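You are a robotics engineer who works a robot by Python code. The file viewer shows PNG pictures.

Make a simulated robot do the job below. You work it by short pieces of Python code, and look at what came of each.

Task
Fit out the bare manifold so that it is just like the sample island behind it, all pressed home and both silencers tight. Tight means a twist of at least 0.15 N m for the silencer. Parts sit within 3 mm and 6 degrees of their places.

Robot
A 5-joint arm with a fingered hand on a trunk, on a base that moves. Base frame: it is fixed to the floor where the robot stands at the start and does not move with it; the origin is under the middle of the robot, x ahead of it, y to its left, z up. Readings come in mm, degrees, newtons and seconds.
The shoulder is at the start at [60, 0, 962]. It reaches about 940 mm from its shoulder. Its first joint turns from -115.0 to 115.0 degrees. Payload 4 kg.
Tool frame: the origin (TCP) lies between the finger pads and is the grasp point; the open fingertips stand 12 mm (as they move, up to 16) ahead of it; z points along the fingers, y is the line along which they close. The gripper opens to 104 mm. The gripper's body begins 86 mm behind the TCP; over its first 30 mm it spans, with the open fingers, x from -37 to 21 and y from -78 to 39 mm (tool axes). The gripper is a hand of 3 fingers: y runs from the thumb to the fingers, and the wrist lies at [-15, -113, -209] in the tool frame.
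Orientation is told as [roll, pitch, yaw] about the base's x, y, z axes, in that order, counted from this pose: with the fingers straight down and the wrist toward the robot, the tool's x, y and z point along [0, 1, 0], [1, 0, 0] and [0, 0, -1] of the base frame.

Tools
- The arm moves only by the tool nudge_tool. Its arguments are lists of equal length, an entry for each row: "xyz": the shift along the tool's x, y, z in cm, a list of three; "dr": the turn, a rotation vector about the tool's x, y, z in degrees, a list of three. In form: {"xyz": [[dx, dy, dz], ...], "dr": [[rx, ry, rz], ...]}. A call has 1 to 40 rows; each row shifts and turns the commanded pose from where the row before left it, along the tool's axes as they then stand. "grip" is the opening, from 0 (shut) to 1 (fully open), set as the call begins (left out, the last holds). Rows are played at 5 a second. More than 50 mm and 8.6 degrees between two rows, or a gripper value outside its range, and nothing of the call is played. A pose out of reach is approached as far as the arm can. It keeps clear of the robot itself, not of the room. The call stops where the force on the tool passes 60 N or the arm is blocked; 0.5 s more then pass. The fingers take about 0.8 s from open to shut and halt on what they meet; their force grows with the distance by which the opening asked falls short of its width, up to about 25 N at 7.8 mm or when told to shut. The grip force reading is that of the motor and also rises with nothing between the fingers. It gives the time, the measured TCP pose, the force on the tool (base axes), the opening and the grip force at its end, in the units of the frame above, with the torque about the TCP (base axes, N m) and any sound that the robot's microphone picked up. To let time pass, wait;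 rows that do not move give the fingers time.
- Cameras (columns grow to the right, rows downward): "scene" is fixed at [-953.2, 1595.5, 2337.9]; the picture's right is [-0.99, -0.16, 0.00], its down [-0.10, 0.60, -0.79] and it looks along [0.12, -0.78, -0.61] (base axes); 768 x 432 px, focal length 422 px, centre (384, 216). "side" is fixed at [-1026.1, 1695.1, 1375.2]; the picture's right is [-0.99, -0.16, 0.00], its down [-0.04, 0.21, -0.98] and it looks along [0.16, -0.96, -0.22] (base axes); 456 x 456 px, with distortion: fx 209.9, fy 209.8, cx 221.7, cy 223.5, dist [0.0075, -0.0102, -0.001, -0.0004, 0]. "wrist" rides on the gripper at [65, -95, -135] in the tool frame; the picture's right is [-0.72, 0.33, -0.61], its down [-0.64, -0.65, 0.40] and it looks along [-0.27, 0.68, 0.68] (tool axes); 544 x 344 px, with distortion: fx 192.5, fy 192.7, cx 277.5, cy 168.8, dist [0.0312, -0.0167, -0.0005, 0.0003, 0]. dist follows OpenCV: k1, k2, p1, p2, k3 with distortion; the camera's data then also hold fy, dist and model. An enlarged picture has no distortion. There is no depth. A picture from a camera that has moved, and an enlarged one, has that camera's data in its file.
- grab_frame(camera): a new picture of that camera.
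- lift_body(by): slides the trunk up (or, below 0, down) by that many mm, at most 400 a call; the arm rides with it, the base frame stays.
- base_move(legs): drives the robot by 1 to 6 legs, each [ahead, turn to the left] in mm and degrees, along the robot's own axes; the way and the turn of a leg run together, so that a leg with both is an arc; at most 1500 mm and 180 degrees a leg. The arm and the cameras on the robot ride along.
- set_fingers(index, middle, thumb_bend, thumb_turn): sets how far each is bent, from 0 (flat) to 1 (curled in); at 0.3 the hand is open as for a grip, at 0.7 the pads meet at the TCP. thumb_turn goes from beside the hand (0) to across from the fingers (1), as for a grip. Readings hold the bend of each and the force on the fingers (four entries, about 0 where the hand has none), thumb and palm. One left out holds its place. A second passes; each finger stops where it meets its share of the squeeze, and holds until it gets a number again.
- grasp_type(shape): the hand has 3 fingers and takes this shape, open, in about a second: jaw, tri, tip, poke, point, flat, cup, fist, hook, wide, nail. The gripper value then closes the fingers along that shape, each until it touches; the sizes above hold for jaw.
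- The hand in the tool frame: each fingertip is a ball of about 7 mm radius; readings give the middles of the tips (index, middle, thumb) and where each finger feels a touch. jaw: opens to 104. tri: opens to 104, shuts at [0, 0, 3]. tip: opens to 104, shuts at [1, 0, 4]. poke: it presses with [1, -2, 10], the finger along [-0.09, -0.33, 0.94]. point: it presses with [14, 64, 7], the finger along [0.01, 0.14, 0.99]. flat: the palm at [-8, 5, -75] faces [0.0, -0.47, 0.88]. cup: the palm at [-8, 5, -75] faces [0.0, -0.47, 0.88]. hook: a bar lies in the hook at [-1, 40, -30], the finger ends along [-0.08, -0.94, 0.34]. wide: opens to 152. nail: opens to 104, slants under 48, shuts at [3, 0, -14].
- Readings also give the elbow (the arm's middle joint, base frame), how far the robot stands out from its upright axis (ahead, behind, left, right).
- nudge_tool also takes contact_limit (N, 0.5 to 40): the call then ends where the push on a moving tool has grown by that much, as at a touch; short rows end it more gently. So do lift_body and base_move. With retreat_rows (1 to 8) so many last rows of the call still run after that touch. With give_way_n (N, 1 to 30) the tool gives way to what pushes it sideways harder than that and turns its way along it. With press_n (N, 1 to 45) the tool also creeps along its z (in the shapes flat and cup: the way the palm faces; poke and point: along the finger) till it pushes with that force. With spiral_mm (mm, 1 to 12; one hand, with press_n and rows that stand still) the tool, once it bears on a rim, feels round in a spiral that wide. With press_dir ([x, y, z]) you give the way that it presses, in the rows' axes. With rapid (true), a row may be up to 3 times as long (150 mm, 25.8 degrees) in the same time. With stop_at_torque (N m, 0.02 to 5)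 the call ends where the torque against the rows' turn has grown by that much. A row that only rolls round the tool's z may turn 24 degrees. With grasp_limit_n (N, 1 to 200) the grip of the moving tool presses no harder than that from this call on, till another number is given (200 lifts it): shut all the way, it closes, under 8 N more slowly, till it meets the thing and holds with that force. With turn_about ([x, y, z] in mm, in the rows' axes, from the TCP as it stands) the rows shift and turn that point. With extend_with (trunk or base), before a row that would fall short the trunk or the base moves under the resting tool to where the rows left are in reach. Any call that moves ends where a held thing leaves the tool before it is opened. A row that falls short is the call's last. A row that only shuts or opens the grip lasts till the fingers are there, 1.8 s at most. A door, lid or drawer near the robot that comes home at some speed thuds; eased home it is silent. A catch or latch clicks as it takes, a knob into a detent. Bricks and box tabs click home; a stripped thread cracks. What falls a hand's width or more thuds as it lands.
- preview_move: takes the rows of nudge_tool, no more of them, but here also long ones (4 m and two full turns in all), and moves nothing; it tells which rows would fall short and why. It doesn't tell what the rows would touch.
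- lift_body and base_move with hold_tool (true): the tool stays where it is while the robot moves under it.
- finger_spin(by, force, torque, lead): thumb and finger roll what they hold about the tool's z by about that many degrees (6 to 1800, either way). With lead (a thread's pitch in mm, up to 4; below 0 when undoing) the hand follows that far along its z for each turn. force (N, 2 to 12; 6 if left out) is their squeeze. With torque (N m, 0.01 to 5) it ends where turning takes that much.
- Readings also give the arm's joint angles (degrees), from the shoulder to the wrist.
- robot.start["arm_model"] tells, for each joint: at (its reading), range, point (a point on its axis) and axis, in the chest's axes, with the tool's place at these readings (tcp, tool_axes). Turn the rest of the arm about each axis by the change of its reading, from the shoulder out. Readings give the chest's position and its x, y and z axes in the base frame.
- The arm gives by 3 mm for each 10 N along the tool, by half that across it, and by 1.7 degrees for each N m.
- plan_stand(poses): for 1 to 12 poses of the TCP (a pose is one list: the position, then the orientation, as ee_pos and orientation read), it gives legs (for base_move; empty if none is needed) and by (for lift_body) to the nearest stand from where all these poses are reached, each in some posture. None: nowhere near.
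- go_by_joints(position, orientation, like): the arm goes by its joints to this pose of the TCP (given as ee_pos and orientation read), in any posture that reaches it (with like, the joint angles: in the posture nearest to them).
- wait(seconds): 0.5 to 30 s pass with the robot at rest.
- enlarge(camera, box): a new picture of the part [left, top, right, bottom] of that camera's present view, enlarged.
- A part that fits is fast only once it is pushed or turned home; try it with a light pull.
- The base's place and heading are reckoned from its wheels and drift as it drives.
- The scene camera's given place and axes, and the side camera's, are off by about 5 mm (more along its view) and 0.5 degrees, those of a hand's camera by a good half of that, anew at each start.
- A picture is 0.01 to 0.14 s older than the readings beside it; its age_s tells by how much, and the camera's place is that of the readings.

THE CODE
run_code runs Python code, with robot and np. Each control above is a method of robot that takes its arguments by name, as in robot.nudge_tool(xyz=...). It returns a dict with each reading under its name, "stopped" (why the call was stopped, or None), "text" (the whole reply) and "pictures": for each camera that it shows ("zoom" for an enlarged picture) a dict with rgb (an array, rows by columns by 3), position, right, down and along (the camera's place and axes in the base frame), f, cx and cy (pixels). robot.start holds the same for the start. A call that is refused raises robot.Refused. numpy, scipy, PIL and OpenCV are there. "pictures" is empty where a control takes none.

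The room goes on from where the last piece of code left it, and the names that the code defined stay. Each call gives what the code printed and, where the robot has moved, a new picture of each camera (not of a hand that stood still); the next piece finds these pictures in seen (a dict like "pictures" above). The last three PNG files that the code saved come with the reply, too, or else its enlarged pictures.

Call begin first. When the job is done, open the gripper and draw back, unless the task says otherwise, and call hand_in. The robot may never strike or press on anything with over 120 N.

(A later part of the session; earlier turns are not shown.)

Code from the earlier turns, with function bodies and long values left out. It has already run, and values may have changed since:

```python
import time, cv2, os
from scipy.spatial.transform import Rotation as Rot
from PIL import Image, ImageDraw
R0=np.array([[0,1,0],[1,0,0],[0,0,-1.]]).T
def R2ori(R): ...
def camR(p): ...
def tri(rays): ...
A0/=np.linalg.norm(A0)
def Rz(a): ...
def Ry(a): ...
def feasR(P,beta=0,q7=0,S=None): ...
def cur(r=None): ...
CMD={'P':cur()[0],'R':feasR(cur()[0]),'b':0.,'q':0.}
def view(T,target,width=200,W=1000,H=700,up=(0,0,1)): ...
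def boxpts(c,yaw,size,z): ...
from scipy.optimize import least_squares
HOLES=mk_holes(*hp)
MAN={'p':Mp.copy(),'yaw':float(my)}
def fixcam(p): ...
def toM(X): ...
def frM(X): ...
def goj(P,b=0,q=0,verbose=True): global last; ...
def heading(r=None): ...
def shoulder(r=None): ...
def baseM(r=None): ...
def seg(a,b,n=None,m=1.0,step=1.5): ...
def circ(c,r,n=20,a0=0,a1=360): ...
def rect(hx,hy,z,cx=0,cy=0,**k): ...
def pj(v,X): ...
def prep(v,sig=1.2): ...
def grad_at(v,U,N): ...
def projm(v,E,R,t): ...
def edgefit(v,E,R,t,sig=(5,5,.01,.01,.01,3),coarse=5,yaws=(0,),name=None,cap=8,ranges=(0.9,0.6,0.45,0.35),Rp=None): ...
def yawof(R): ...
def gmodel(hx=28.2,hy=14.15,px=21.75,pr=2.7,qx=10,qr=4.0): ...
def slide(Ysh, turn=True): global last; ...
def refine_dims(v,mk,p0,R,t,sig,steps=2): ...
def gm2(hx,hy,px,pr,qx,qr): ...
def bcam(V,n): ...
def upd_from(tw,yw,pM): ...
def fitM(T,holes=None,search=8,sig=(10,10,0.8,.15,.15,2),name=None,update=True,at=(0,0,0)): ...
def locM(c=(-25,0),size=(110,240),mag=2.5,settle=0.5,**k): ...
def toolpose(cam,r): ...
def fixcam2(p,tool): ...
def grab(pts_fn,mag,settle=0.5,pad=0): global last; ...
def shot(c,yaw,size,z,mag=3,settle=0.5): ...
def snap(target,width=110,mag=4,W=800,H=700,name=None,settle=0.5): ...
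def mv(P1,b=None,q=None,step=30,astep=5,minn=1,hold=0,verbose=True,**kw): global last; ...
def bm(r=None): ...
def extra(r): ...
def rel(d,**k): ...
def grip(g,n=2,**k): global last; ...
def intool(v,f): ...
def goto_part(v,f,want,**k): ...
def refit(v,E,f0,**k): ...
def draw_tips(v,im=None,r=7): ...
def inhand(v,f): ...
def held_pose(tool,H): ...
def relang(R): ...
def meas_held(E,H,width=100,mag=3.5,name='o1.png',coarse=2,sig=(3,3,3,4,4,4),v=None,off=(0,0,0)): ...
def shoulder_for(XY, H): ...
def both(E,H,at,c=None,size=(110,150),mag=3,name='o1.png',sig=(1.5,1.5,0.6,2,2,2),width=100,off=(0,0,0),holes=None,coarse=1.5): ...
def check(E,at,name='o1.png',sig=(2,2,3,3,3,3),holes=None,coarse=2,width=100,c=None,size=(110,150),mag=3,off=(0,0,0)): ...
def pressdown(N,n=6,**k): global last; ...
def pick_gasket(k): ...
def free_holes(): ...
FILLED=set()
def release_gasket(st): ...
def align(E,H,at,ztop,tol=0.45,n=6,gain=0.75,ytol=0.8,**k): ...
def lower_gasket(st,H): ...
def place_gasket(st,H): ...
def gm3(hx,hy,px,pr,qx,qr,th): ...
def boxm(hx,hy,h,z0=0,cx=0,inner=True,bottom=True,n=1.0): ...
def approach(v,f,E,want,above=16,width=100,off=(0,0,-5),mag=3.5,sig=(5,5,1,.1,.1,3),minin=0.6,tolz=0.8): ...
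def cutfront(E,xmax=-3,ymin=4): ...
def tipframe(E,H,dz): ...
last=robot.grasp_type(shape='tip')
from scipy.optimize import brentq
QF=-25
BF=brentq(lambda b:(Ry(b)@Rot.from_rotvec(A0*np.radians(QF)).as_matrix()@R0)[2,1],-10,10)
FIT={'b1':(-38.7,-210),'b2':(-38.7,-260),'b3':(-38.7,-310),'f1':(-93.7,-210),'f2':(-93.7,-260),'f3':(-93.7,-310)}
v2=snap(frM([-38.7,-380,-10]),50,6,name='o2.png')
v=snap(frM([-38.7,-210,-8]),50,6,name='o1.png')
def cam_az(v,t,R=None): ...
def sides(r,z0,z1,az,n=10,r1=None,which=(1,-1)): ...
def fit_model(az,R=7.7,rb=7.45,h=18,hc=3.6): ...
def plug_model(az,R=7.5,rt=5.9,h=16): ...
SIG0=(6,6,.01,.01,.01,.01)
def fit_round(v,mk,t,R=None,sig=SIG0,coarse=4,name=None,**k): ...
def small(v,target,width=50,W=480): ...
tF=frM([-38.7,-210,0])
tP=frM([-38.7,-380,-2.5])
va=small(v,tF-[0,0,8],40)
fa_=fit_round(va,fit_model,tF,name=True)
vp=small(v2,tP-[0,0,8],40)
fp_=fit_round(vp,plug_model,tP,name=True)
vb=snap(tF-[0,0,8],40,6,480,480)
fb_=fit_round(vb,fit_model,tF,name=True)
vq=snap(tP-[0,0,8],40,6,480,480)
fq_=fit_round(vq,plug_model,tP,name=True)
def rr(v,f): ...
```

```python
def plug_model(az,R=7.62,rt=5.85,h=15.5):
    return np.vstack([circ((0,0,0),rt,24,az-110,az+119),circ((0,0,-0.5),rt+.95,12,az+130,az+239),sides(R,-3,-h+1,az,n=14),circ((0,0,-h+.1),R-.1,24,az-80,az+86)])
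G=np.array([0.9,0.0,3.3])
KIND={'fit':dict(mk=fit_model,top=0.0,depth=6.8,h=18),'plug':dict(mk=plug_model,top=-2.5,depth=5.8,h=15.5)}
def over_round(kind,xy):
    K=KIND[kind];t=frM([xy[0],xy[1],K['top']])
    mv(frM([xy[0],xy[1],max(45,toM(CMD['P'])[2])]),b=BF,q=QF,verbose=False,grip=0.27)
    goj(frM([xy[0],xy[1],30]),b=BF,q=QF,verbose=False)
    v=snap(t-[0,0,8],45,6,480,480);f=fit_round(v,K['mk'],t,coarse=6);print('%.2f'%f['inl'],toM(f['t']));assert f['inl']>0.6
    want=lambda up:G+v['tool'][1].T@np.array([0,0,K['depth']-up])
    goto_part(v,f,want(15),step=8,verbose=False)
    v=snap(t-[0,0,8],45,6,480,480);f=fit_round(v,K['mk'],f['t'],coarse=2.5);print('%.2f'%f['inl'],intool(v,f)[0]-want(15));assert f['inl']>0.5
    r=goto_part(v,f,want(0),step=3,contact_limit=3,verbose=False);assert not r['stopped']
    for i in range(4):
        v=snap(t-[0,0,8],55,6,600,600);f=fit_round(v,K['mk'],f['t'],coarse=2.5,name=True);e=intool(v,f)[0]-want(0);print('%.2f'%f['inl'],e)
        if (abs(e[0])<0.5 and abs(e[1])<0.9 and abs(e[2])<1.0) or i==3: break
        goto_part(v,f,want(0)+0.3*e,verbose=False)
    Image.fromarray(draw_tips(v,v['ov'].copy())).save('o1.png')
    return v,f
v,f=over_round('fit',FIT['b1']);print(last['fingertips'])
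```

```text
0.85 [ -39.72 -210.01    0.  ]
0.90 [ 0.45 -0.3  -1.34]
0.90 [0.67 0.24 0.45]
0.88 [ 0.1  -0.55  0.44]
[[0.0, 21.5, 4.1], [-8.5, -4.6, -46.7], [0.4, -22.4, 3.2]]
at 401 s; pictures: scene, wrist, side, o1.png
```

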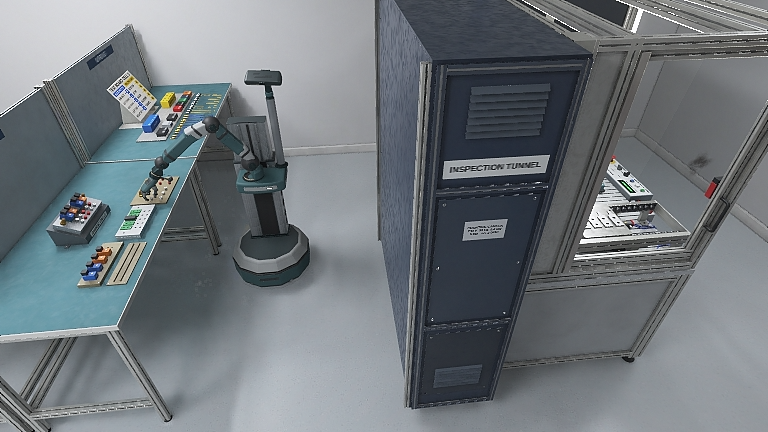

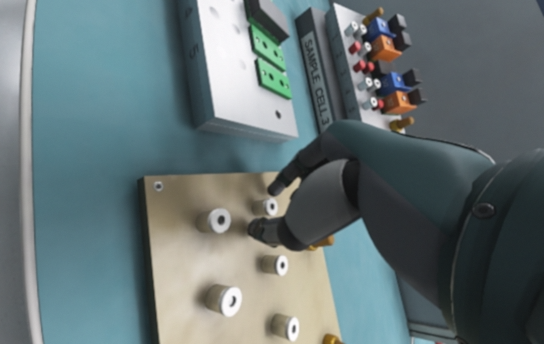

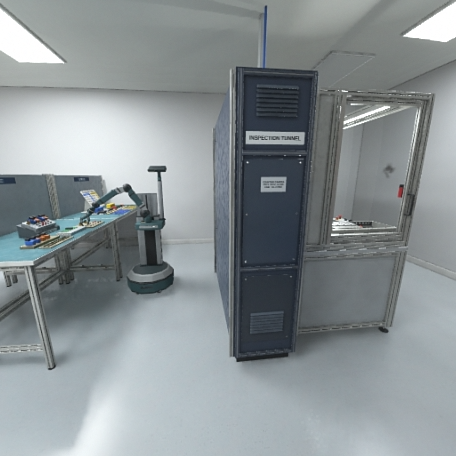

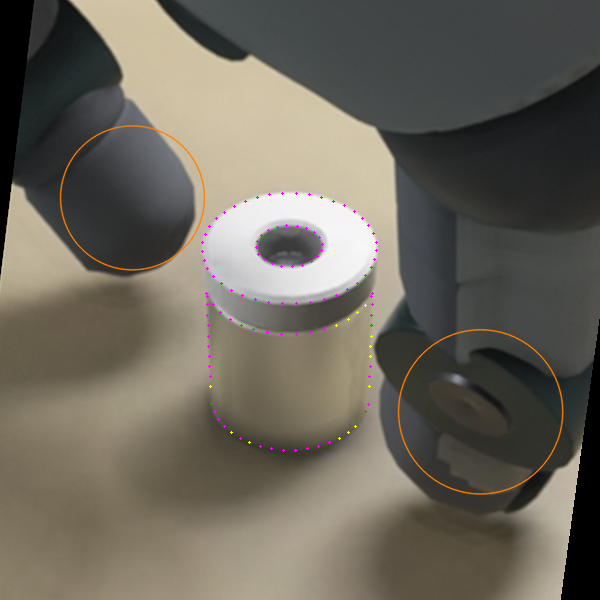

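```python
grip(0.19);grip(0.0,n=8,grasp_limit_n=8)
tt=[]
for i in range(4):
    last=robot.wait(seconds=0.5);tt.append([last['touch'][0],last['touch'][2]])
print(np.mean(tt,0),last['fingertips']);bm()
H=inhand(v,f);print(H['t'])
r=rel([0,0,8],step=1,contact_limit=6)
r=rel([0,0,22],step=3,contact_limit=6)
def meas_round(mk,H,off=-14,width=55,sig=(2,2,0.5,8,8,.01),name='o1.png',v=None,coarse=2):
    if v is None: v=snap(held_pose(cur(),H)[1]+[0,0,off],width,6,600,600)
    R,t=held_pose(v['tool'],H);f=fit_round(v,mk,t,R,sig=sig,coarse=coarse,name=name)
    H2=inhand(v,f);print('held t',H2['t'],'axis',(Rz(MAN['yaw']).T@f['R'][:,2]*57.3)[:2],'inl %.2f rms %.2f'%(f['inl'],f['rms']),'sd',f['sd'])
    return v,f,H2
v,f,H=meas_round(fit_model,H)
```

```text
t 402.6 M [ -41.  -208.8   -2.5] ori [-15.6   0.1  41.8] F [ 0.1 -0.1  0. ] w 19.4 gf 0.1 ff [0.0, 0.0, 0.0, 0.0, 0.0, 0.0]  
t 405.0 M [ -41.  -208.7   -2.5] ori [-15.6   0.1  41.8] F [0.1 0.1 0.2] w 8.3 gf 8.3 ff [7.5, 0.0, 0.0, 0.0, 7.6, 0.1]  {'touch': [[-0.3, 6.0, 4.1], None, [0.2, -7.2, 3.7]]}
[[ 0.05  6.85  4.28]
 [-0.08 -6.97  3.07]] [[1.0, 11.7, 4.6], [-8.7, -2.2, -59.1], [0.1, -13.2, 3.6]]
t 407.1 M [ -41.  -208.8   -2.5] ori [-15.6   0.1  41.8] F [0.4 0.1 0.2] w 8.3 gf 8.0 ff [7.6, 0.1, 0.0, 0.0, 7.7, 0.1]  {'touch': [[0.0, 6.8, 4.1], None, [-0.4, -6.7, 3.6]]}
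[-0.83 -0.56 -2.81]
t 409.0 M [ -40.1 -208.1    5.4] ori [-15.6   0.   41.8] F [-0.  -0.1  0.2] w 7.9 gf 8.1 ff [7.6, 0.0, 0.0, 0.0, 7.7, 0.0]  {'touch': [[-0.4, 6.8, 4.3], None, [0.1, -6.6, 2.5]]}
t 411.0 M [ -41.2 -208.7   26.7] ori [-15.6   0.1  41.8] F [-0.1 -0.3  0.3] w 7.9 gf 8.3 ff [7.9, 0.1, 0.0, 0.1, 8.1, 0.0]  {'touch': [[-0.2, 6.5, 4.0], None, [-1.7, -7.4, 2.3]]}
held t [-1.07 -0.17 -3.21] axis [4.02 3.03] inl 0.62 rms 0.10 sd [0.48 0.07 0.4  0.43 0.78 0.01]
at 412 s; pictures: scene, wrist, side, o1.png
```

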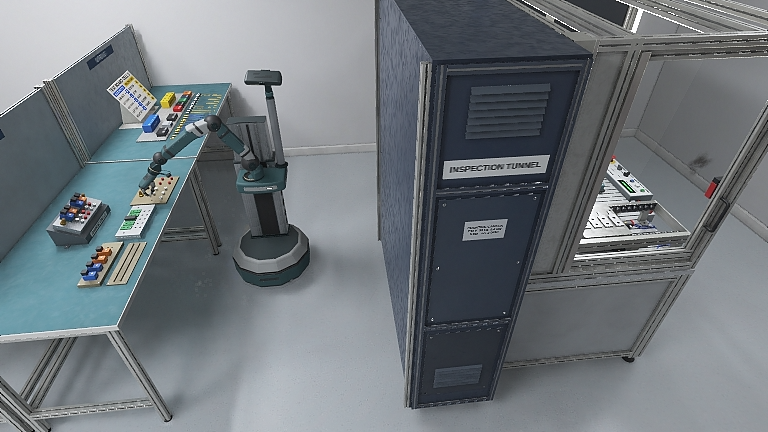

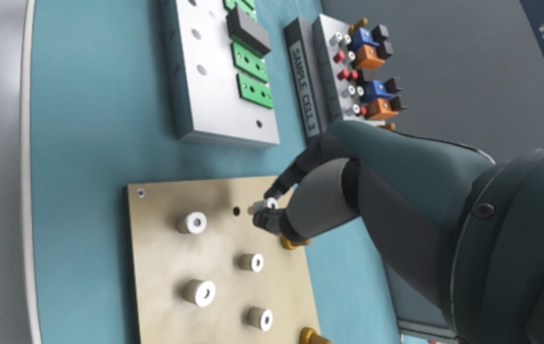

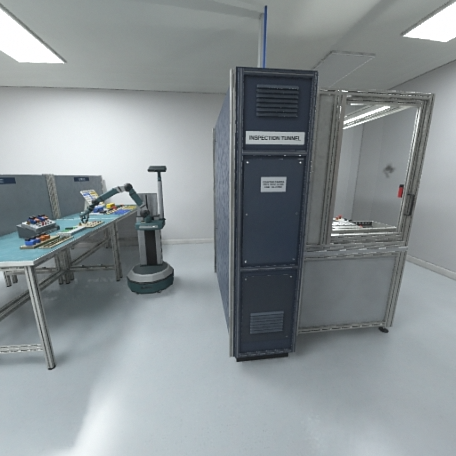

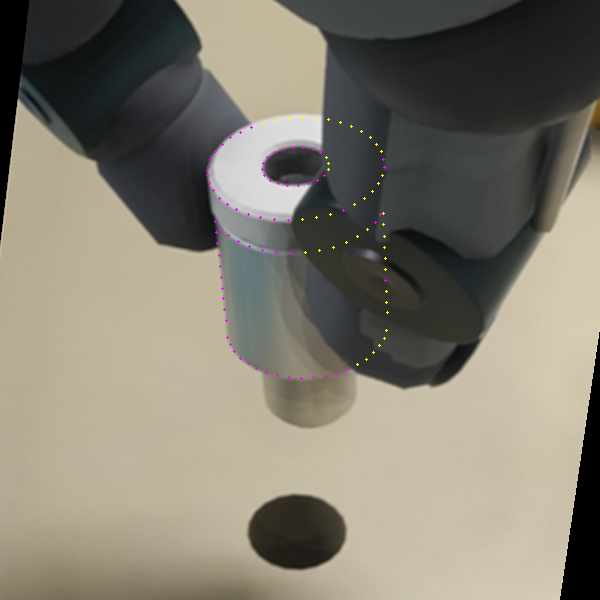

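```python
def stem(az,h,rs=4.4,L=10,rt=3.0,Lt=12):
    return np.vstack([sides(rs,-h-6.3,-h-L,az,n=8),circ((0,0,-h-Lt),rt,14,az-55,az+63)])
def fit_held(az,R=7.7,rb=7.45,h=18,hc=3.6,**k):
    return np.vstack([circ((0,0,-0.1),R,26,az-190,az+5),circ((0,0,0),2.9,14,az-200,az+20),circ((0,0,-hc),R,10,az-70,az+5),sides(rb,-5,-h+1,az,n=16,which=(-1,)),circ((0,0,-h),rb,16,az-80,az+30),stem(az,h,**k)])
R,t=held_pose(v['tool'],H);az=cam_az(v,t,R)
print(refine_dims(v,lambda rs,Lt:fit_held(az,rs=rs,Lt=Lt),[4.4,12],R,t,(2,2,.3,8,8,.01),steps=1))
v,f,H=meas_round(fit_held,H,v=v,name=True)
Image.fromarray(v['ov']).resize((1000,1000),Image.LANCZOS).save('o1.png')
sc=robot.start['pictures']['side']
```

```text
(array([ 4.32, 11.95]), np.float64(0.12628371328135518))
held t [-0.94 -0.47 -3.54] axis [2.95 2.61] inl 0.82 rms 0.09 sd [0.5  0.06 0.41 0.23 0.68 0.01]
at 412 s; pictures: o1.png
```

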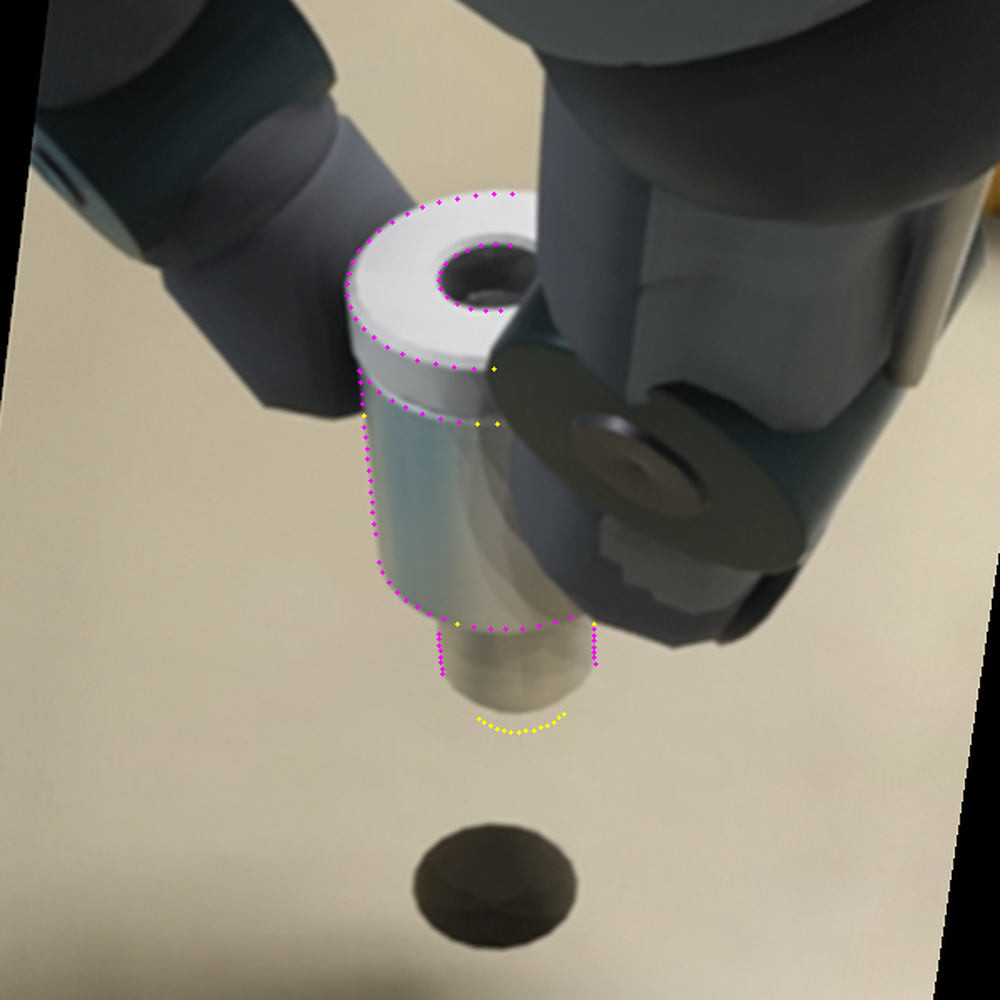

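```python
def stem(az,h,rs=4.32,L=8.7,rt=3.0,Lt=10.3):
    return np.vstack([sides(rs,-h-6.3,-h-L,az,n=8),circ((0,0,-h-Lt),rt,14,az-55,az+63)])
def plug_held(az,R=7.62,rt=5.85,h=15.5):
    return np.vstack([circ((0,0,0),rt,18,az-110,az+5),circ((0,0,-0.5),rt+.95,10,az-190,az-120),sides(R,-3,-h+1,az,n=16,which=(-1,)),circ((0,0,-h+.1),R-.1,16,az-80,az+25),stem(az,h)])
KIND['fit']['held']=fit_held;KIND['plug']['held']=plug_held
PORT={}
for st in range(5):
    PORT[(st,'b')]=(HOLES[4*st+2,:2],4*st+2);PORT[(st,'f')]=(HOLES[4*st+3,:2],4*st+3)
def bothr(kind,H,at,mag=4,name='o1.png',sig=(1.2,1.2,0.3,4,4,.01),tipL=10.3):
    K=KIND[kind];tp=held_pose(cur(),H)[1]
    cy=float(np.clip(at[1],-30,30))
    T,tool=grab(lambda cam:boxpts(frM([-55,cy,0]),MAN['yaw'],(50,140),MAN['p'][2])+boxpts(tp,MAN['yaw'],(20,20),tp[2]),mag)
    m=fitM(T,holes=free_holes(),at=(at[0],at[1],0),search=5,sig=(10,10,0.5,.1,.1,1))
    R,t=held_pose(tool,H)
    v=view(T,t+[0,0,-16],60,660,660);v.update(T=T,tool=tool,r=last,cmd=dict(CMD))
    f=fit_round(v,K['held'],t,R,sig=sig,coarse=1.5,name=True)
    tip=m['R'].T@(f['t']+f['R']@[0,0,-K['h']-tipL]-m['t']);ax=m['R'].T@f['R'][:,2]
    for u in pj(v,circ((at[0],at[1],0),4.9,24)[:,:3]@m['R'].T+m['t']): cv2.circle(v['ov'],(int(u[0]),int(u[1])),1,(0,255,0),-1)
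    if name: Image.fromarray(v['ov']).save(name)
    H2=inhand(v,f);err=tip-[at[0],at[1],0]
    print('tip err',err,'axis',ax[:2]*57.3,'| inl %.2f'%f['inl'],'H',H2['t'],'| man n',m['n'],'rms %.2f'%m['rms'],'tiles',len(T))
    return dict(v=v,f=f,m=m,err=err,ax=ax,H=H2)
def tip_to(kind,H,target,upright=True,tipL=10.3,**k):
    # open-loop move that puts the held part's tip at target (world), pitched upright
    K=KIND[kind];b=CMD['b'];q=CMD['q'];tl=H['t']+H['R']@[0,0,-K['h']-tipL];P=np.array(target,float)
    for i in range(4):
        R=feasR(P,b,q);ax=R@H['R'][:,2];fw=R@R0.T@A0;fw[2]=0;fw/=np.linalg.norm(fw);lf=np.cross([0,0,1],fw)
        if upright:
            ax_y=R[:,1].copy();ax_y[2]=0;ax_y/=np.linalg.norm(ax_y)
            b=float(np.clip(b-np.degrees(ax@ax_y),BF-9,BF+9))
        P=np.array(target)-feasR(P,b,q)@tl
    return mv(P,b=b,q=q,**k)
def carry_round(kind,H,port):
    at=PORT[port][0]
    p=toM(CMD['P']);mv(frM([p[0],p[1],62]),verbose=False)
    tip_to(kind,H,frM([at[0],at[1],36]),verbose=False)
    tip_to(kind,H,frM([at[0],at[1],7]),verbose=False,step=10)
    return align_round(kind,H,port)
def align_round(kind,H,port,z=3.5,n=5,tol=0.5):
    at=PORT[port][0]
    for i in range(n):
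        b=bothr(kind,H,at);H=b['H'];e=b['err']-[0,0,z]
        assert b['f']['inl']>0.5
        if np.hypot(e[0],e[1])<tol and abs(e[2])<1.5: break
        if i<n-1: rel(-e*(0.7 if np.abs(e).max()<2.5 else 0.9),verbose=False,hold=1)
    return b
b=carry_round('fit',H,(0,'b'));bm()
```

```text
tip err [-0.07 -0.09  7.44] axis [-0.22  0.58] | inl 0.78 H [-0.78 -0.73 -3.68] | man n 6 rms 0.17 tiles 3
tip err [ 0.17 -0.05  4.12] axis [-0.38 -1.22] | inl 0.88 H [-1.16 -1.72 -3.69] | man n 5 rms 0.17 tiles 3
t 417.6 M [-45.3  75.   29.1] ori [-17.1  -3.6  62.4] F [ 0.2  0.  -0.2] w 10.4 gf 7.9 ff [7.9, 0.0, 0.0, 0.1, 8.0, 0.1]  {'touch': [[0.5, 5.9, 4.0], None, [-0.8, -8.7, 2.7]]}
at 418 s; pictures: scene, wrist, side, o1.png
```

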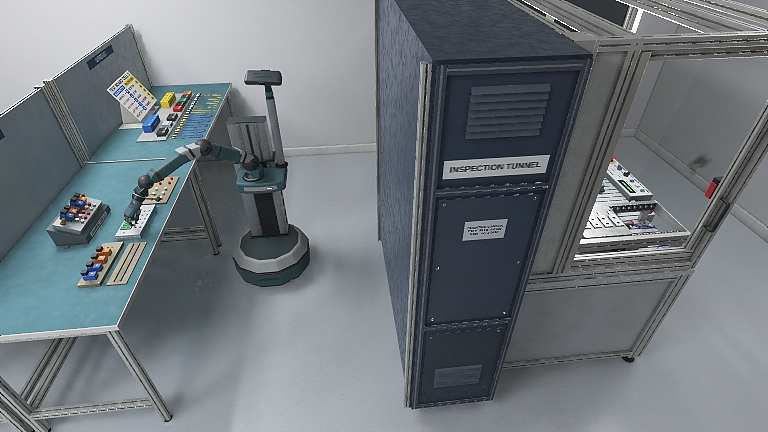

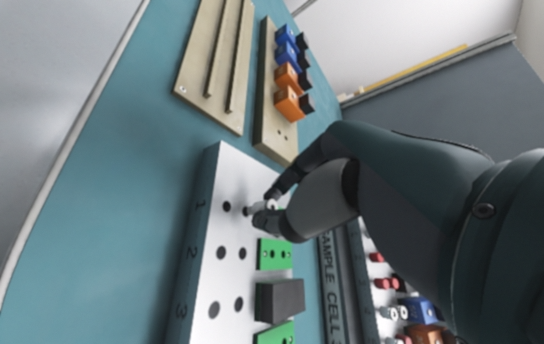

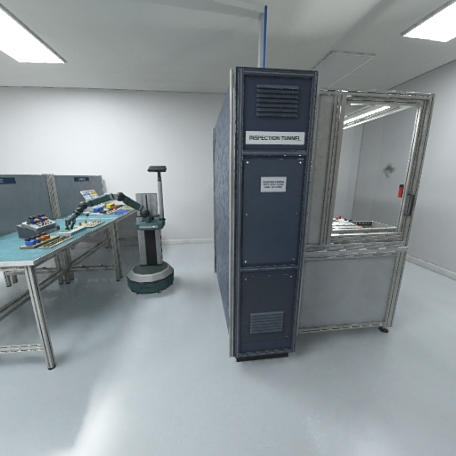

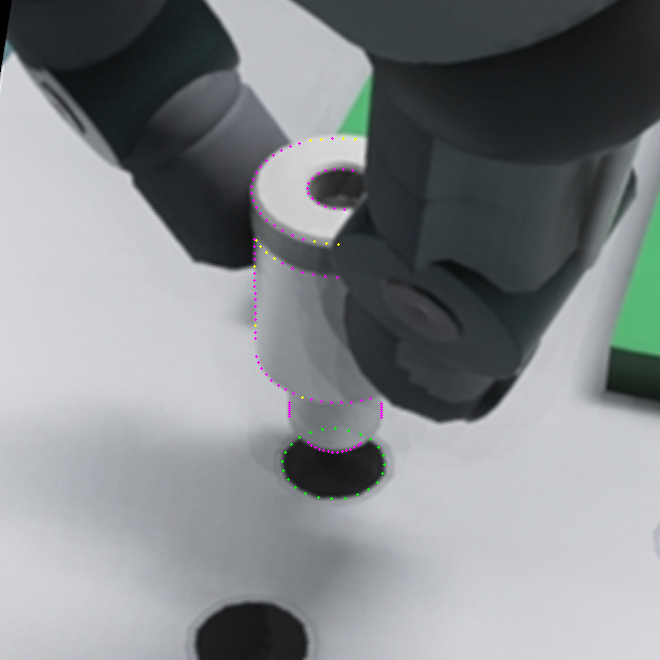

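```python
H=b['H']
r=rel([0,0,-16],step=0.7,contact_limit=4)
b=bothr('fit',H,PORT[(0,'b')][0]);H=b['H']
```

```text
t 421.9 M [-46.6  75.7  15.1] ori [-17.1  -3.6  62.4] F [-2.2 -1.9  0.1] w 9.9 gf 7.8 ff [7.0, 0.0, 0.1, 0.0, 8.7, 0.0] STOP stopped in row 19: the force on the tool changed by as much as was asked; the commanded pose now lies on the row's line, as far al {'touch': [[1.0, 5.9, 3.6], None, [0.8, -9.5, 2.9]], 'heard': 'snap', 'stopped in row 19': "the force on the tool changed by as much as was asked; the commanded pose now lies on the row's line, as far along as the tool got"}
tip err [-1.65 -0.49 -8.62] axis [ 0.36 -0.09] | inl 0.66 H [ 0.04 -2.23 -4.11] | man n 5 rms 0.16 tiles 3
at 422 s; pictures: scene, wrist, side, o1.png
```

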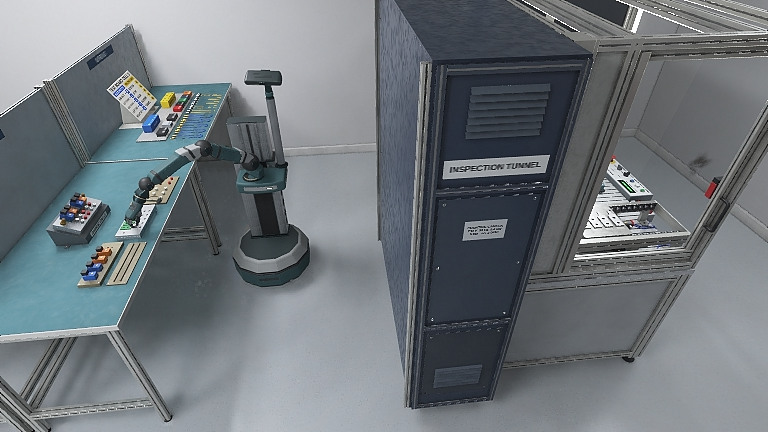

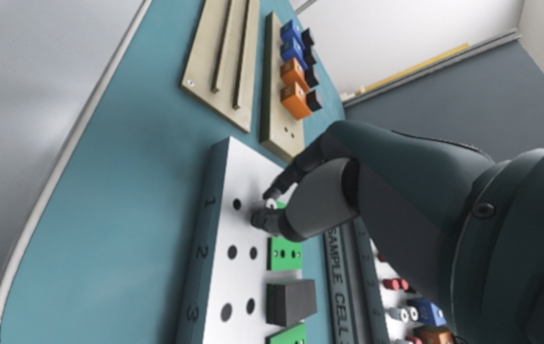

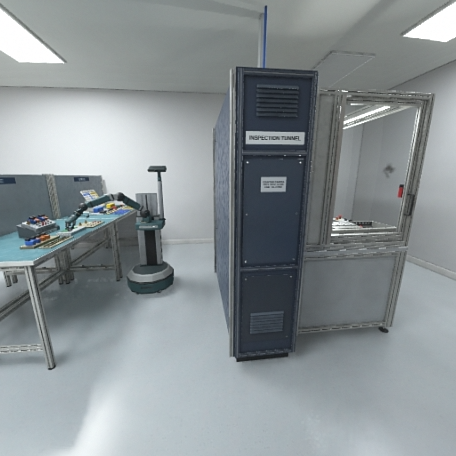

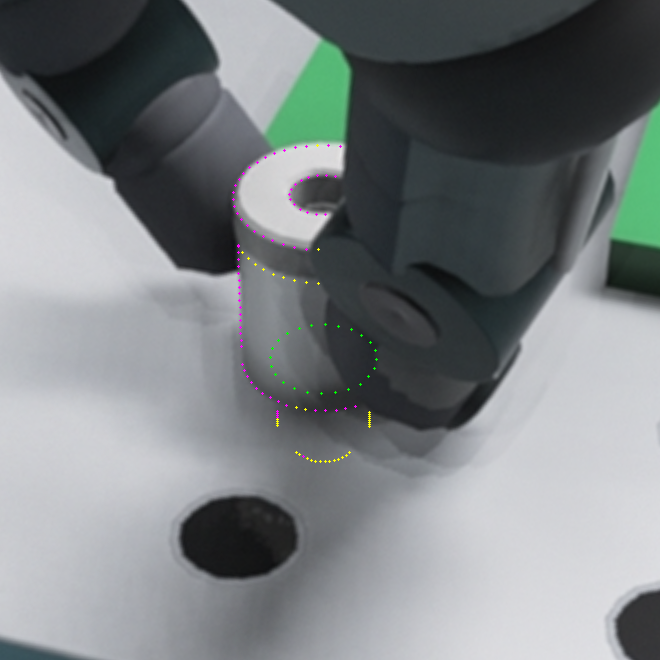

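```python
def checkr(kind,port,name='o2.png'):
    K=KIND[kind];at=PORT[port][0];cy=float(np.clip(at[1],-30,30))
    T,tool=grab(lambda cam:boxpts(frM([-55,cy,0]),MAN['yaw'],(50,140),MAN['p'][2]),3.5)
    m=fitM(T,holes=free_holes(),at=(at[0],at[1],0),search=5,sig=(10,10,0.5,.1,.1,1)) if len(free_holes())>4 else None
    if m is None: m=dict(R=Rz(MAN['yaw']),t=MAN['p'],n=0)
    t=m['R']@[at[0],at[1],K['h']]+m['t']
    v=view(T,t-[0,0,8],60,660,660);v.update(T=T,tool=tool,r=last,cmd=dict(CMD))
    f=fit_round(v,K['mk'],t,m['R'],sig=(.3,.3,3,2,2,.01),coarse=0,name=name,ranges=(1.5,.9,.6,.4))
    print('seat err',m['R'].T@(f['t']-t),'axis',(m['R'].T@f['R'][:,2])[:2]*57.3,'inl %.2f'%f['inl'],'man n',m['n'])
def finish_round(kind,port,N=7,pull=4.5):
    pressdown(N,n=6)
    z0=last['ee_pos'][2]
    # pull lightly
    for i in range(6):
        r=rel([0,0,3.0 if i==0 else 1.2],step=0.6,hold=2,verbose=False);Fz=r.get('mean force',r['ft_force'])[2]
        if Fz<-pull*0.6 or r['ee_pos'][2]-z0>3.5: break
    print('pull Fz %.1f, rose %.1f'%(Fz,r['ee_pos'][2]-z0),extra(r))
    ok=Fz<-pull*0.6
    rel([0,0,-1.5],step=0.6,verbose=False)
    grip(0.21,n=3)
    rel([0,0,28],step=5,verbose=False)
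    FILLED.add(PORT[port][1])
    return ok
ok=finish_round('fit',(0,'b'))
rel([-5,-10,0],verbose=False);checkr('fit',(0,'b'))
```

```text
t 423.8 M [-45.7  75.6  13.5] ori [-17.1  -3.9  62.5] F [-4.1 -1.1  4.9] w 10.5 gf 8.0 ff [7.9, 0.1, 0.0, 0.1, 9.7, 0.0]  {'touch': [[-0.2, 5.9, 3.3], None, [0.7, -9.1, 3.6]]}
pull Fz -3.4, rose 1.3 {'touch': [[-0.4, 5.5, 4.1], None, [-0.2, -8.3, 4.4]]}
t 432.9 M [-46.2  74.4  13.3] ori [-17.   -3.7  62.5] F [-0.7 -0.4 -0.1] w 19.5 gf 0.0 ff [0.0, 0.1, 0.0, 0.0, 0.1, 0.0]  
seat err [0. 0. 0.] axis [-0.  0.] inl 0.46 man n 6
at 436 s; pictures: scene, wrist, side, o2.png
```

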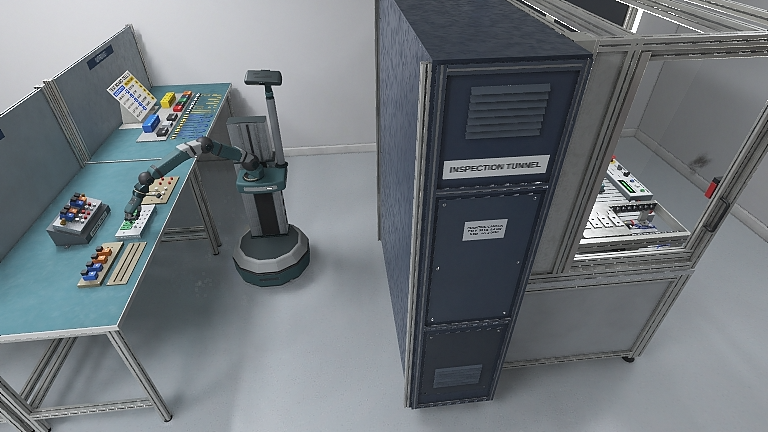

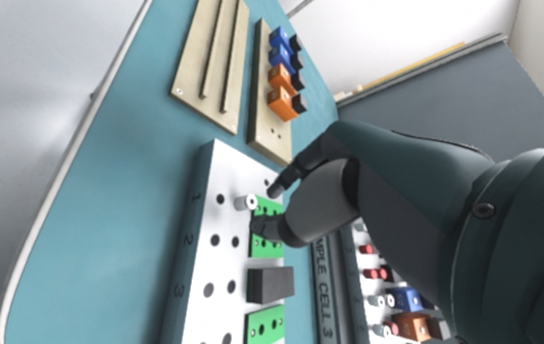

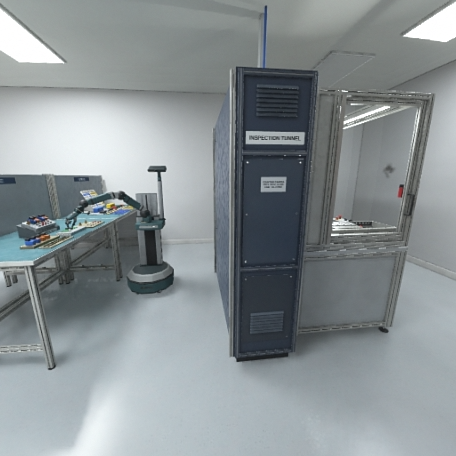

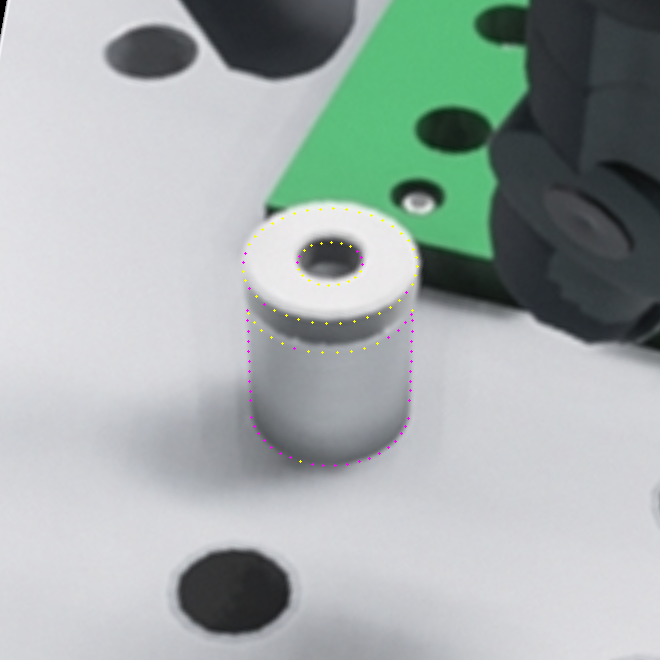

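```python
_ls=least_squares
def least_squares(fun,x0,**k):
    x0=np.array(x0,float);s=_ls(lambda d:fun(x0+d),np.zeros_like(x0),**k);s.x=s.x+x0;return s
at=PORT[(0,'b')][0]
T,tool=grab(lambda cam:boxpts(frM([-55,30,0]),MAN['yaw'],(50,140),MAN['p'][2]),5)
m=fitM(T,holes=free_holes(),at=(at[0],at[1],0),search=5,sig=(10,10,0.5,.1,.1,1));print(m['n'],m['x'])
t=m['R']@[at[0],at[1],0]+m['t'];vv=view(T,t+[0,0,9],45,660,660);az=cam_az(vv,t,m['R'])
def mkb(R,rb,h,hc):
    E=fit_model(az,R,rb,h,hc);E[:,2]+=h;return E
prep(vv)
p=np.array([7.75,7.5,18.9,3.5])
for it in range(3):
    f=edgefit(vv,mkb(*p),m['R'],t,sig=(.01,.01,.01,.01,.01,.01),coarse=0,name='o1.png')
    U,N=projm(vv,mkb(*p),f['R'],f['t']);ppm=vv['f']/np.linalg.norm(t-vv['position']);Q=U-N*(f['e']*ppm)[:,None];ok=np.abs(f['e'])<0.4
    s=least_squares(lambda x:np.r_[((pj(vv,mkb(*x[:4])[:,:3]@m['R'].T+t+np.r_[x[4:],0])-Q)*N).sum(1)[ok]/ppm,x[4:]*0.2],np.r_[p,0,0],loss='soft_l1',f_scale=0.1);p=s.x[:4];print(s.x,f['inl'])
```

```text
6 [-0.06  0.12 -1.03 -0.04  0.03  0.03]
[ 7.83  7.44 18.59  3.1   0.08  0.03] 0.8275862068965517
[ 7.84  7.44 18.6   3.09  0.07  0.03] 0.9224137931034483
[ 7.84  7.44 18.6   3.1   0.07  0.03] 0.9310344827586207
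at 436 s; pictures: scene, wrist, side, o1.png
```

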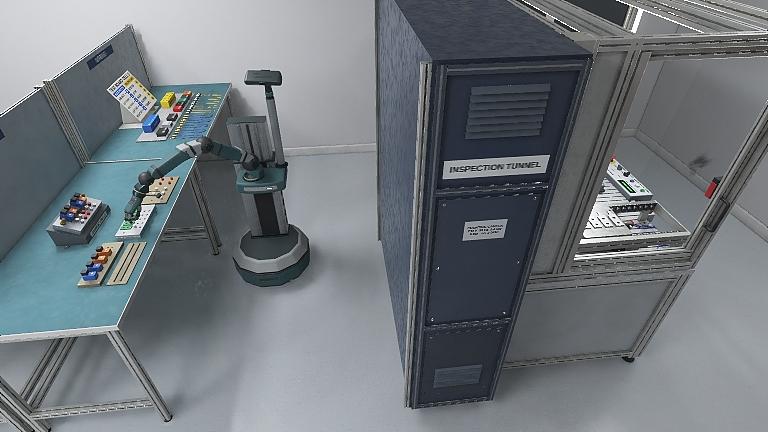

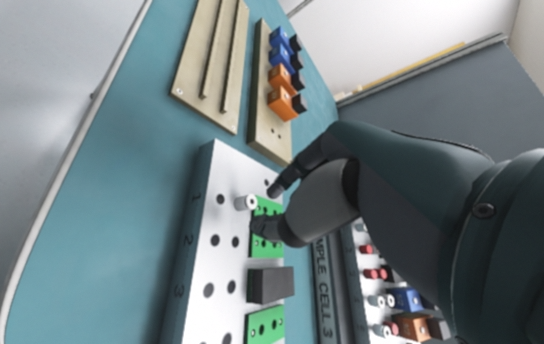

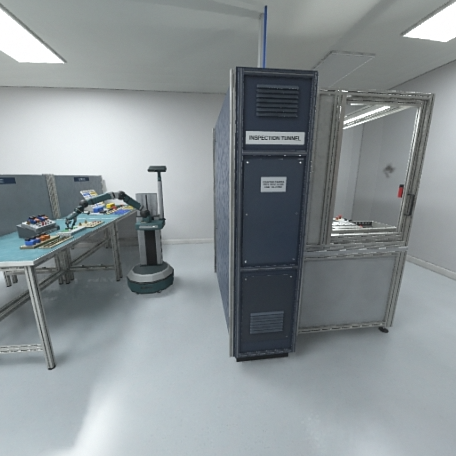

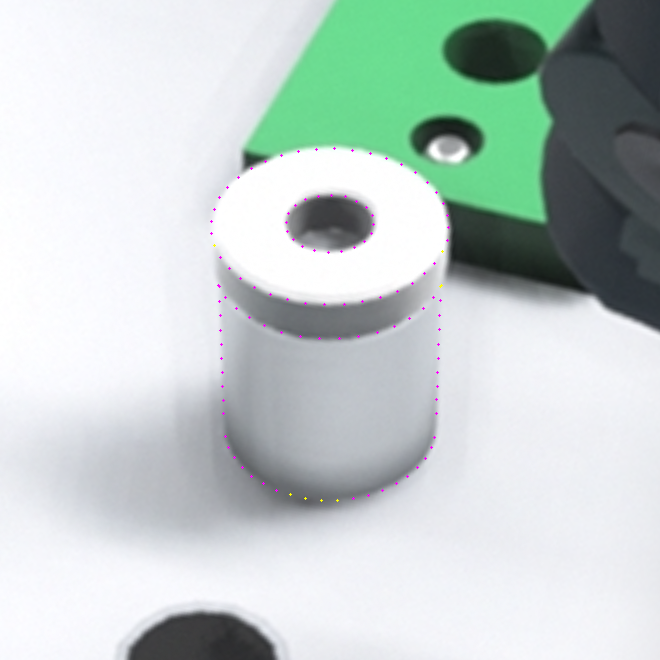

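```python
def fit_model(az,R=7.84,rb=7.44,h=18.6,hc=3.1):
    return np.vstack([circ((0,0,-0.1),R,40),circ((0,0,0),2.9,20),circ((0,0,-hc),R,16,az-70,az+79),sides(rb,-5,-h+1,az),circ((0,0,-h),rb,20,az-80,az+88)])
def fit_held(az,R=7.84,rb=7.44,h=18.6,hc=3.1,**k):
    return np.vstack([circ((0,0,-0.1),R,26,az-190,az+5),circ((0,0,0),2.9,14,az-200,az+20),circ((0,0,-hc),R,10,az-70,az+5),sides(rb,-5,-h+1,az,n=16,which=(-1,)),circ((0,0,-h),rb,16,az-80,az+30),stem(az,h,**k)])
def stem(az,h,rs=4.32,L=8.5,rt=3.0,Lt=10.0):
    return np.vstack([sides(rs,-h-6.3,-h-L,az,n=8),circ((0,0,-h-Lt),rt,14,az-55,az+63)])
KIND['fit'].update(mk=fit_model,held=fit_held,h=18.6,top=0.3,depth=7.0)
SEATED={(0,'b'):'fit'}
def manfit(T,at,width=150,name=None,skip=None,sig=(1.0,1.0,0.7,.08,.08,.15),coarse=2,cen=None):
    cen=np.array([-55,float(np.clip(at[1],-40,40)),0]) if cen is None else np.array(cen,float)
    v=view(T,frM(cen),width,1100,700);az=cam_az(v,frM(cen));E=[]
    for port,(xy,i) in PORT.items():
        a=cam_az(v,frM([xy[0],xy[1],0]))
        if port in SEATED:
            K=KIND[SEATED[port]];e=K['mk'](a)[:60 if SEATED[port]=='fit' else 36].copy();e[:,:3]+=[xy[0],xy[1],K['h']];E.append(e[::2])
        elif port==skip: E.append(circ((xy[0],xy[1],0),4.85,24,a-80,a+86))
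        else: E.append(circ((xy[0],xy[1],0),4.85,28))
    E=np.vstack(E);a3=np.array([at[0],at[1],0.]);E[:,:3]-=a3
    v['_R']=camR(v);U=pj(v,frM(E[:,:3]+a3));E=E[(U[:,0]>8)&(U[:,0]<1092)&(U[:,1]>8)&(U[:,1]<692)]
    f=edgefit(v,E,Rz(MAN['yaw']),frM(a3),sig=sig,coarse=coarse,name=name,cap=5)
    return dict(R=f['R'],t=f['t']-f['R']@a3,x=f['x'],n=int(f['ok'].sum()),rms=f['rms'])
def bothr(kind,H,port,mag=4,name='o1.png',sig=(1.5,1.5,0.05,4,4,.01),tipL=10.0,mname=None):
    K=KIND[kind];tp=held_pose(cur(),H)[1];at=PORT[port][0]
    cy=float(np.clip(at[1],-40,40))
    T,tool=grab(lambda cam:boxpts(frM([-55,cy,0]),MAN['yaw'],(50,130),MAN['p'][2])+boxpts(tp,MAN['yaw'],(20,20),tp[2]),mag)
    m=manfit(T,at,skip=port,name=mname)
    R,t=held_pose(tool,H)
    v=view(T,t+[0,0,-16],60,660,660);v.update(T=T,tool=tool,r=last,cmd=dict(CMD))
    f=fit_round(v,K['held'],t,R,sig=sig,coarse=1.8,name=True)
    tip=m['R'].T@(f['t']+f['R']@[0,0,-K['h']-tipL]-m['t']);ax=m['R'].T@f['R'][:,2]
    for u in pj(v,circ((at[0],at[1],0),4.9,24)[:,:3]@m['R'].T+m['t']): cv2.circle(v['ov'],(int(u[0]),int(u[1])),1,(0,255,0),-1)
    if name: Image.fromarray(v['ov']).save(name)
    H2=inhand(v,f);err=tip-[at[0],at[1],0]
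    print('tip err',err,'axis',ax[:2]*57.3,'| inl %.2f'%f['inl'],'H',H2['t'],'| man n',m['n'],'x',m['x'][:3])
    return dict(v=v,f=f,m=m,err=err,ax=ax,H=H2)
def align_round(kind,H,port,z=3.5,n=5,tol=0.5):
    for i in range(n):
        b=bothr(kind,H,port);H=b['H'];e=b['err']-[0,0,z]
        assert b['f']['inl']>0.5 and b['m']['n']>40
        if np.hypot(e[0],e[1])<tol and abs(e[2])<1.8: break
        if i<n-1: rel(-e*(0.7 if np.abs(e).max()<2.5 else 0.9),verbose=False,hold=1)
    return b
def checkr(kind,port,name='o2.png'):
    K=KIND[kind];at=PORT[port][0];cy=float(np.clip(at[1],-40,40))
    T,tool=grab(lambda cam:boxpts(frM([-55,cy,0]),MAN['yaw'],(50,130),MAN['p'][2]),4)
    m=manfit(T,at,skip=port)
    t=m['R']@[at[0],at[1],K['h']]+m['t']
    v=view(T,t-[0,0,8],70,660,660);v.update(T=T,tool=tool,r=last,cmd=dict(CMD))
    f=fit_round(v,K['mk'],t,m['R'],sig=(.15,.15,3,1,1,.01),coarse=0,name=name,ranges=(1.5,.9,.6,.4))
    print('seat err',m['R'].T@(f['t']-t),'axis',(m['R'].T@f['R'][:,2])[:2]*57.3,'inl %.2f'%f['inl'],'man n',m['n'])
    return v,m,f
def take_round(kind,xy):
    v,f=over_round(kind,xy);H=inhand(v,f)
    grip(0.19);grip(0.0,n=8,grasp_limit_n=8)
    assert 5<last['gripper_width']<14
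    r=rel([0,0,8],step=1,contact_limit=6,verbose=False);assert not r['stopped']
    r=rel([0,0,22],step=4);assert 5<last['gripper_width']<14
    v,f,H=meas_round(KIND[kind]['held'],H,sig=(2,2,0.05,6,6,.01))
    assert f['inl']>0.55
    return H
def put_round(kind,H,port):
    b=carry_round(kind,H,port);H=b['H']
    assert np.hypot(*b['err'][:2])<0.9
    z0=last['ee_pos'][2];need=b['err'][2]+10
    r=rel([0,0,-need-2],step=0.7,contact_limit=4.5)
    print('went %.1f of %.1f'%(z0-r['ee_pos'][2],need),r.get('heard'))
    if 'snap' not in str(r.get('heard')):
        bothr(kind,H,port);return H,False
    ok=finish_round(kind,port)
    rel([-5,-10,0],verbose=False);checkr(kind,port);SEATED[port]=kind
    return H,ok
rel([0,0,15],verbose=False)
H=take_round('fit',FIT['f1'])
H,ok=put_round('fit',H,(1,'b'));print(ok)
```

```text
0.91 [ -95.83 -209.9     0.3 ]
0.89 [-0.16  0.03  2.68]
0.95 [ 0.36  0.28 -2.46]
0.92 [ 0.5  -0.82 -0.88]
0.96 [-0.19  1.64  1.14]
0.91 [-0.13 -0.06 -0.46]
t 448.9 M [ -94.4 -208.8   -3.5] ori [-15.6   0.   43.9] F [-0.2 -0.1  0.3] w 19.3 gf 0.1 ff [0.0, 0.0, 0.0, 0.0, 0.0, 0.0] STOP stopped in row 2: the held thing left the tool; the commanded pose is now the measured one {'stopped in row 2': 'the held thing left the tool; the commanded pose is now the measured one'}
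t 451.1 M [ -94.4 -208.7   -3.5] ori [-15.5   0.   43.9] F [0.  0.1 0.2] w 9.6 gf 8.2 ff [7.9, 0.0, 0.0, 0.0, 7.9, 0.0]  {'touch': [[0.2, 7.4, 4.6], None, [-1.2, -7.8, 3.2]]}
t 454.6 M [ -93.5 -210.3   26.1] ori [-15.6   0.   43.8] F [ 0.7 -0.2 -0.3] w 9.6 gf 8.4 ff [7.9, 0.0, 0.0, 0.0, 7.8, 0.1]  {'touch': [[-0.4, 6.9, 3.9], None, [-1.2, -8.4, 2.9]]}
held t [-1.88 -0.15 -3.69] axis [2.54 0.32] inl 0.95 rms 0.10 sd [0.1  0.06 0.05 0.24 0.32 0.01]
tip err [ 1.61 -0.21  8.74] axis [0.86 0.11] | inl 0.88 H [-2.28  0.38 -3.56] | man n 164 x [ 0.15  0.63 -0.63]
tip err [-0.51  0.08  4.66] axis [1.37 0.24] | inl 0.81 H [-2.28  0.37 -3.56] | man n 161 x [-0.29 -0.69 -0.51]
tip err [-0.44  0.14  3.43] axis [1.24 0.21] | inl 0.84 H [-2.25  0.34 -3.57] | man n 161 x [-0.1  -0.58 -0.23]
t 466.5 M [-48.2  37.5  13.7] ori [-16.3  -1.9  60.3] F [1.4 0.6 1.2] w 9.7 gf 7.9 ff [8.1, 0.1, 0.0, 0.0, 7.3, 0.0]  {'touch': [[0.3, 6.8, 3.6], None, [-1.1, -6.4, 2.9]]}
went 13.3 of 13.4 None
tip err [  0.44   0.31 -10.85] axis [-0.4  -0.76] | inl 0.74 H [-2.59  0.68 -3.47] | man n 141 x [-0.35 -0.12 -1.16]
False
at 467 s; pictures: scene, wrist, side, o1.png
```

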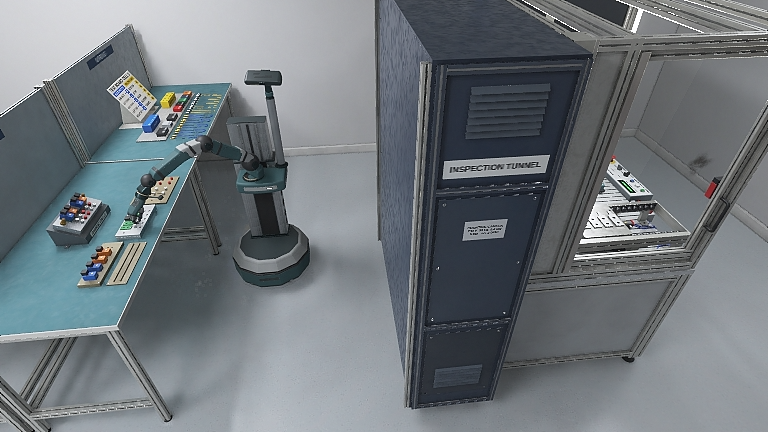

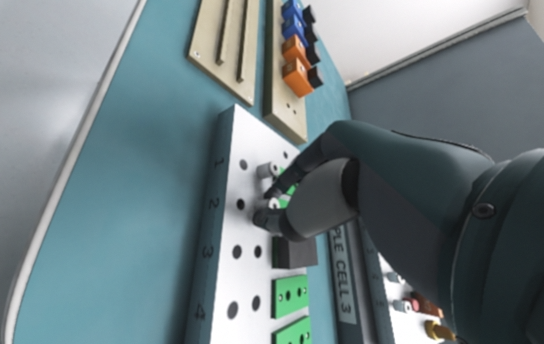

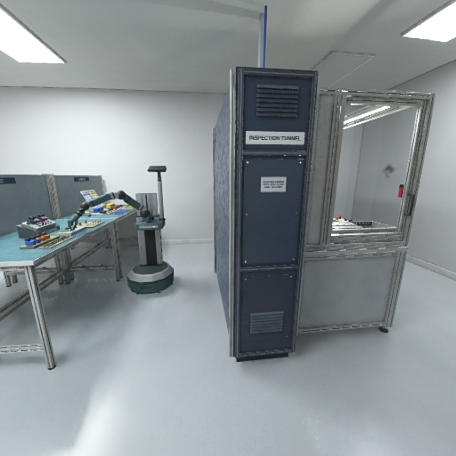

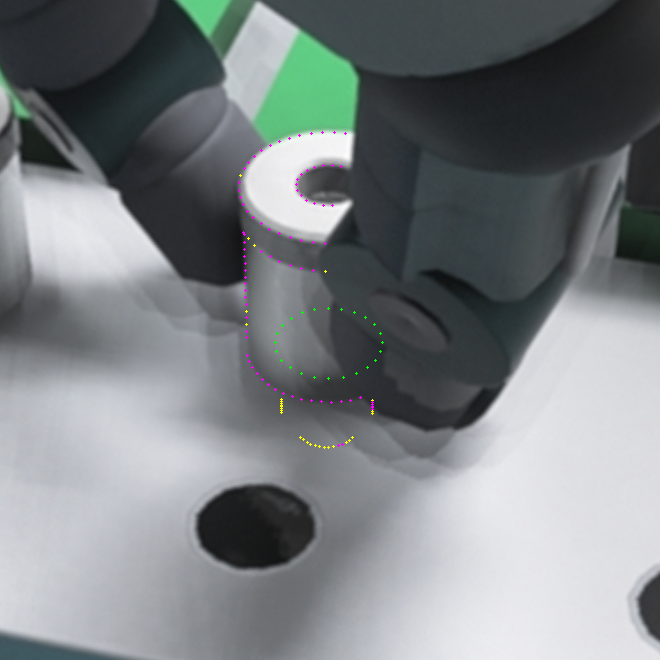

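```python
ok=finish_round('fit',(1,'b'));print(ok)
rel([-5,-10,0],verbose=False);_=checkr('fit',(1,'b'));SEATED[(1,'b')]='fit'
```

```text
t 468.4 M [-47.8  36.8  13.4] ori [-16.4  -2.2  60.3] F [0.2 0.9 5.7] w 10.0 gf 7.6 ff [8.5, 0.0, 0.0, 0.0, 8.1, 0.0]  {'touch': [[-0.4, 8.3, 4.8], None, [-0.6, -7.1, 3.1]], 'heard': 'snap'}
pull Fz -4.5, rose 1.2 {'touch': [[0.0, 6.8, 3.8], None, [-0.3, -7.0, 3.3]]}
t 475.6 M [-47.6  35.3  15.2] ori [-16.3  -2.   60.2] F [-0.2  0.1 -0.7] w 20.0 gf 0.1 ff [0.0, 0.1, 0.0, 0.0, 0.1, 0.0]  
True
seat err [ 0.04 -0.04  0.01] axis [-0.13 -0.18] inl 0.91 man n 150
at 478 s; pictures: scene, wrist, side, o2.png
```

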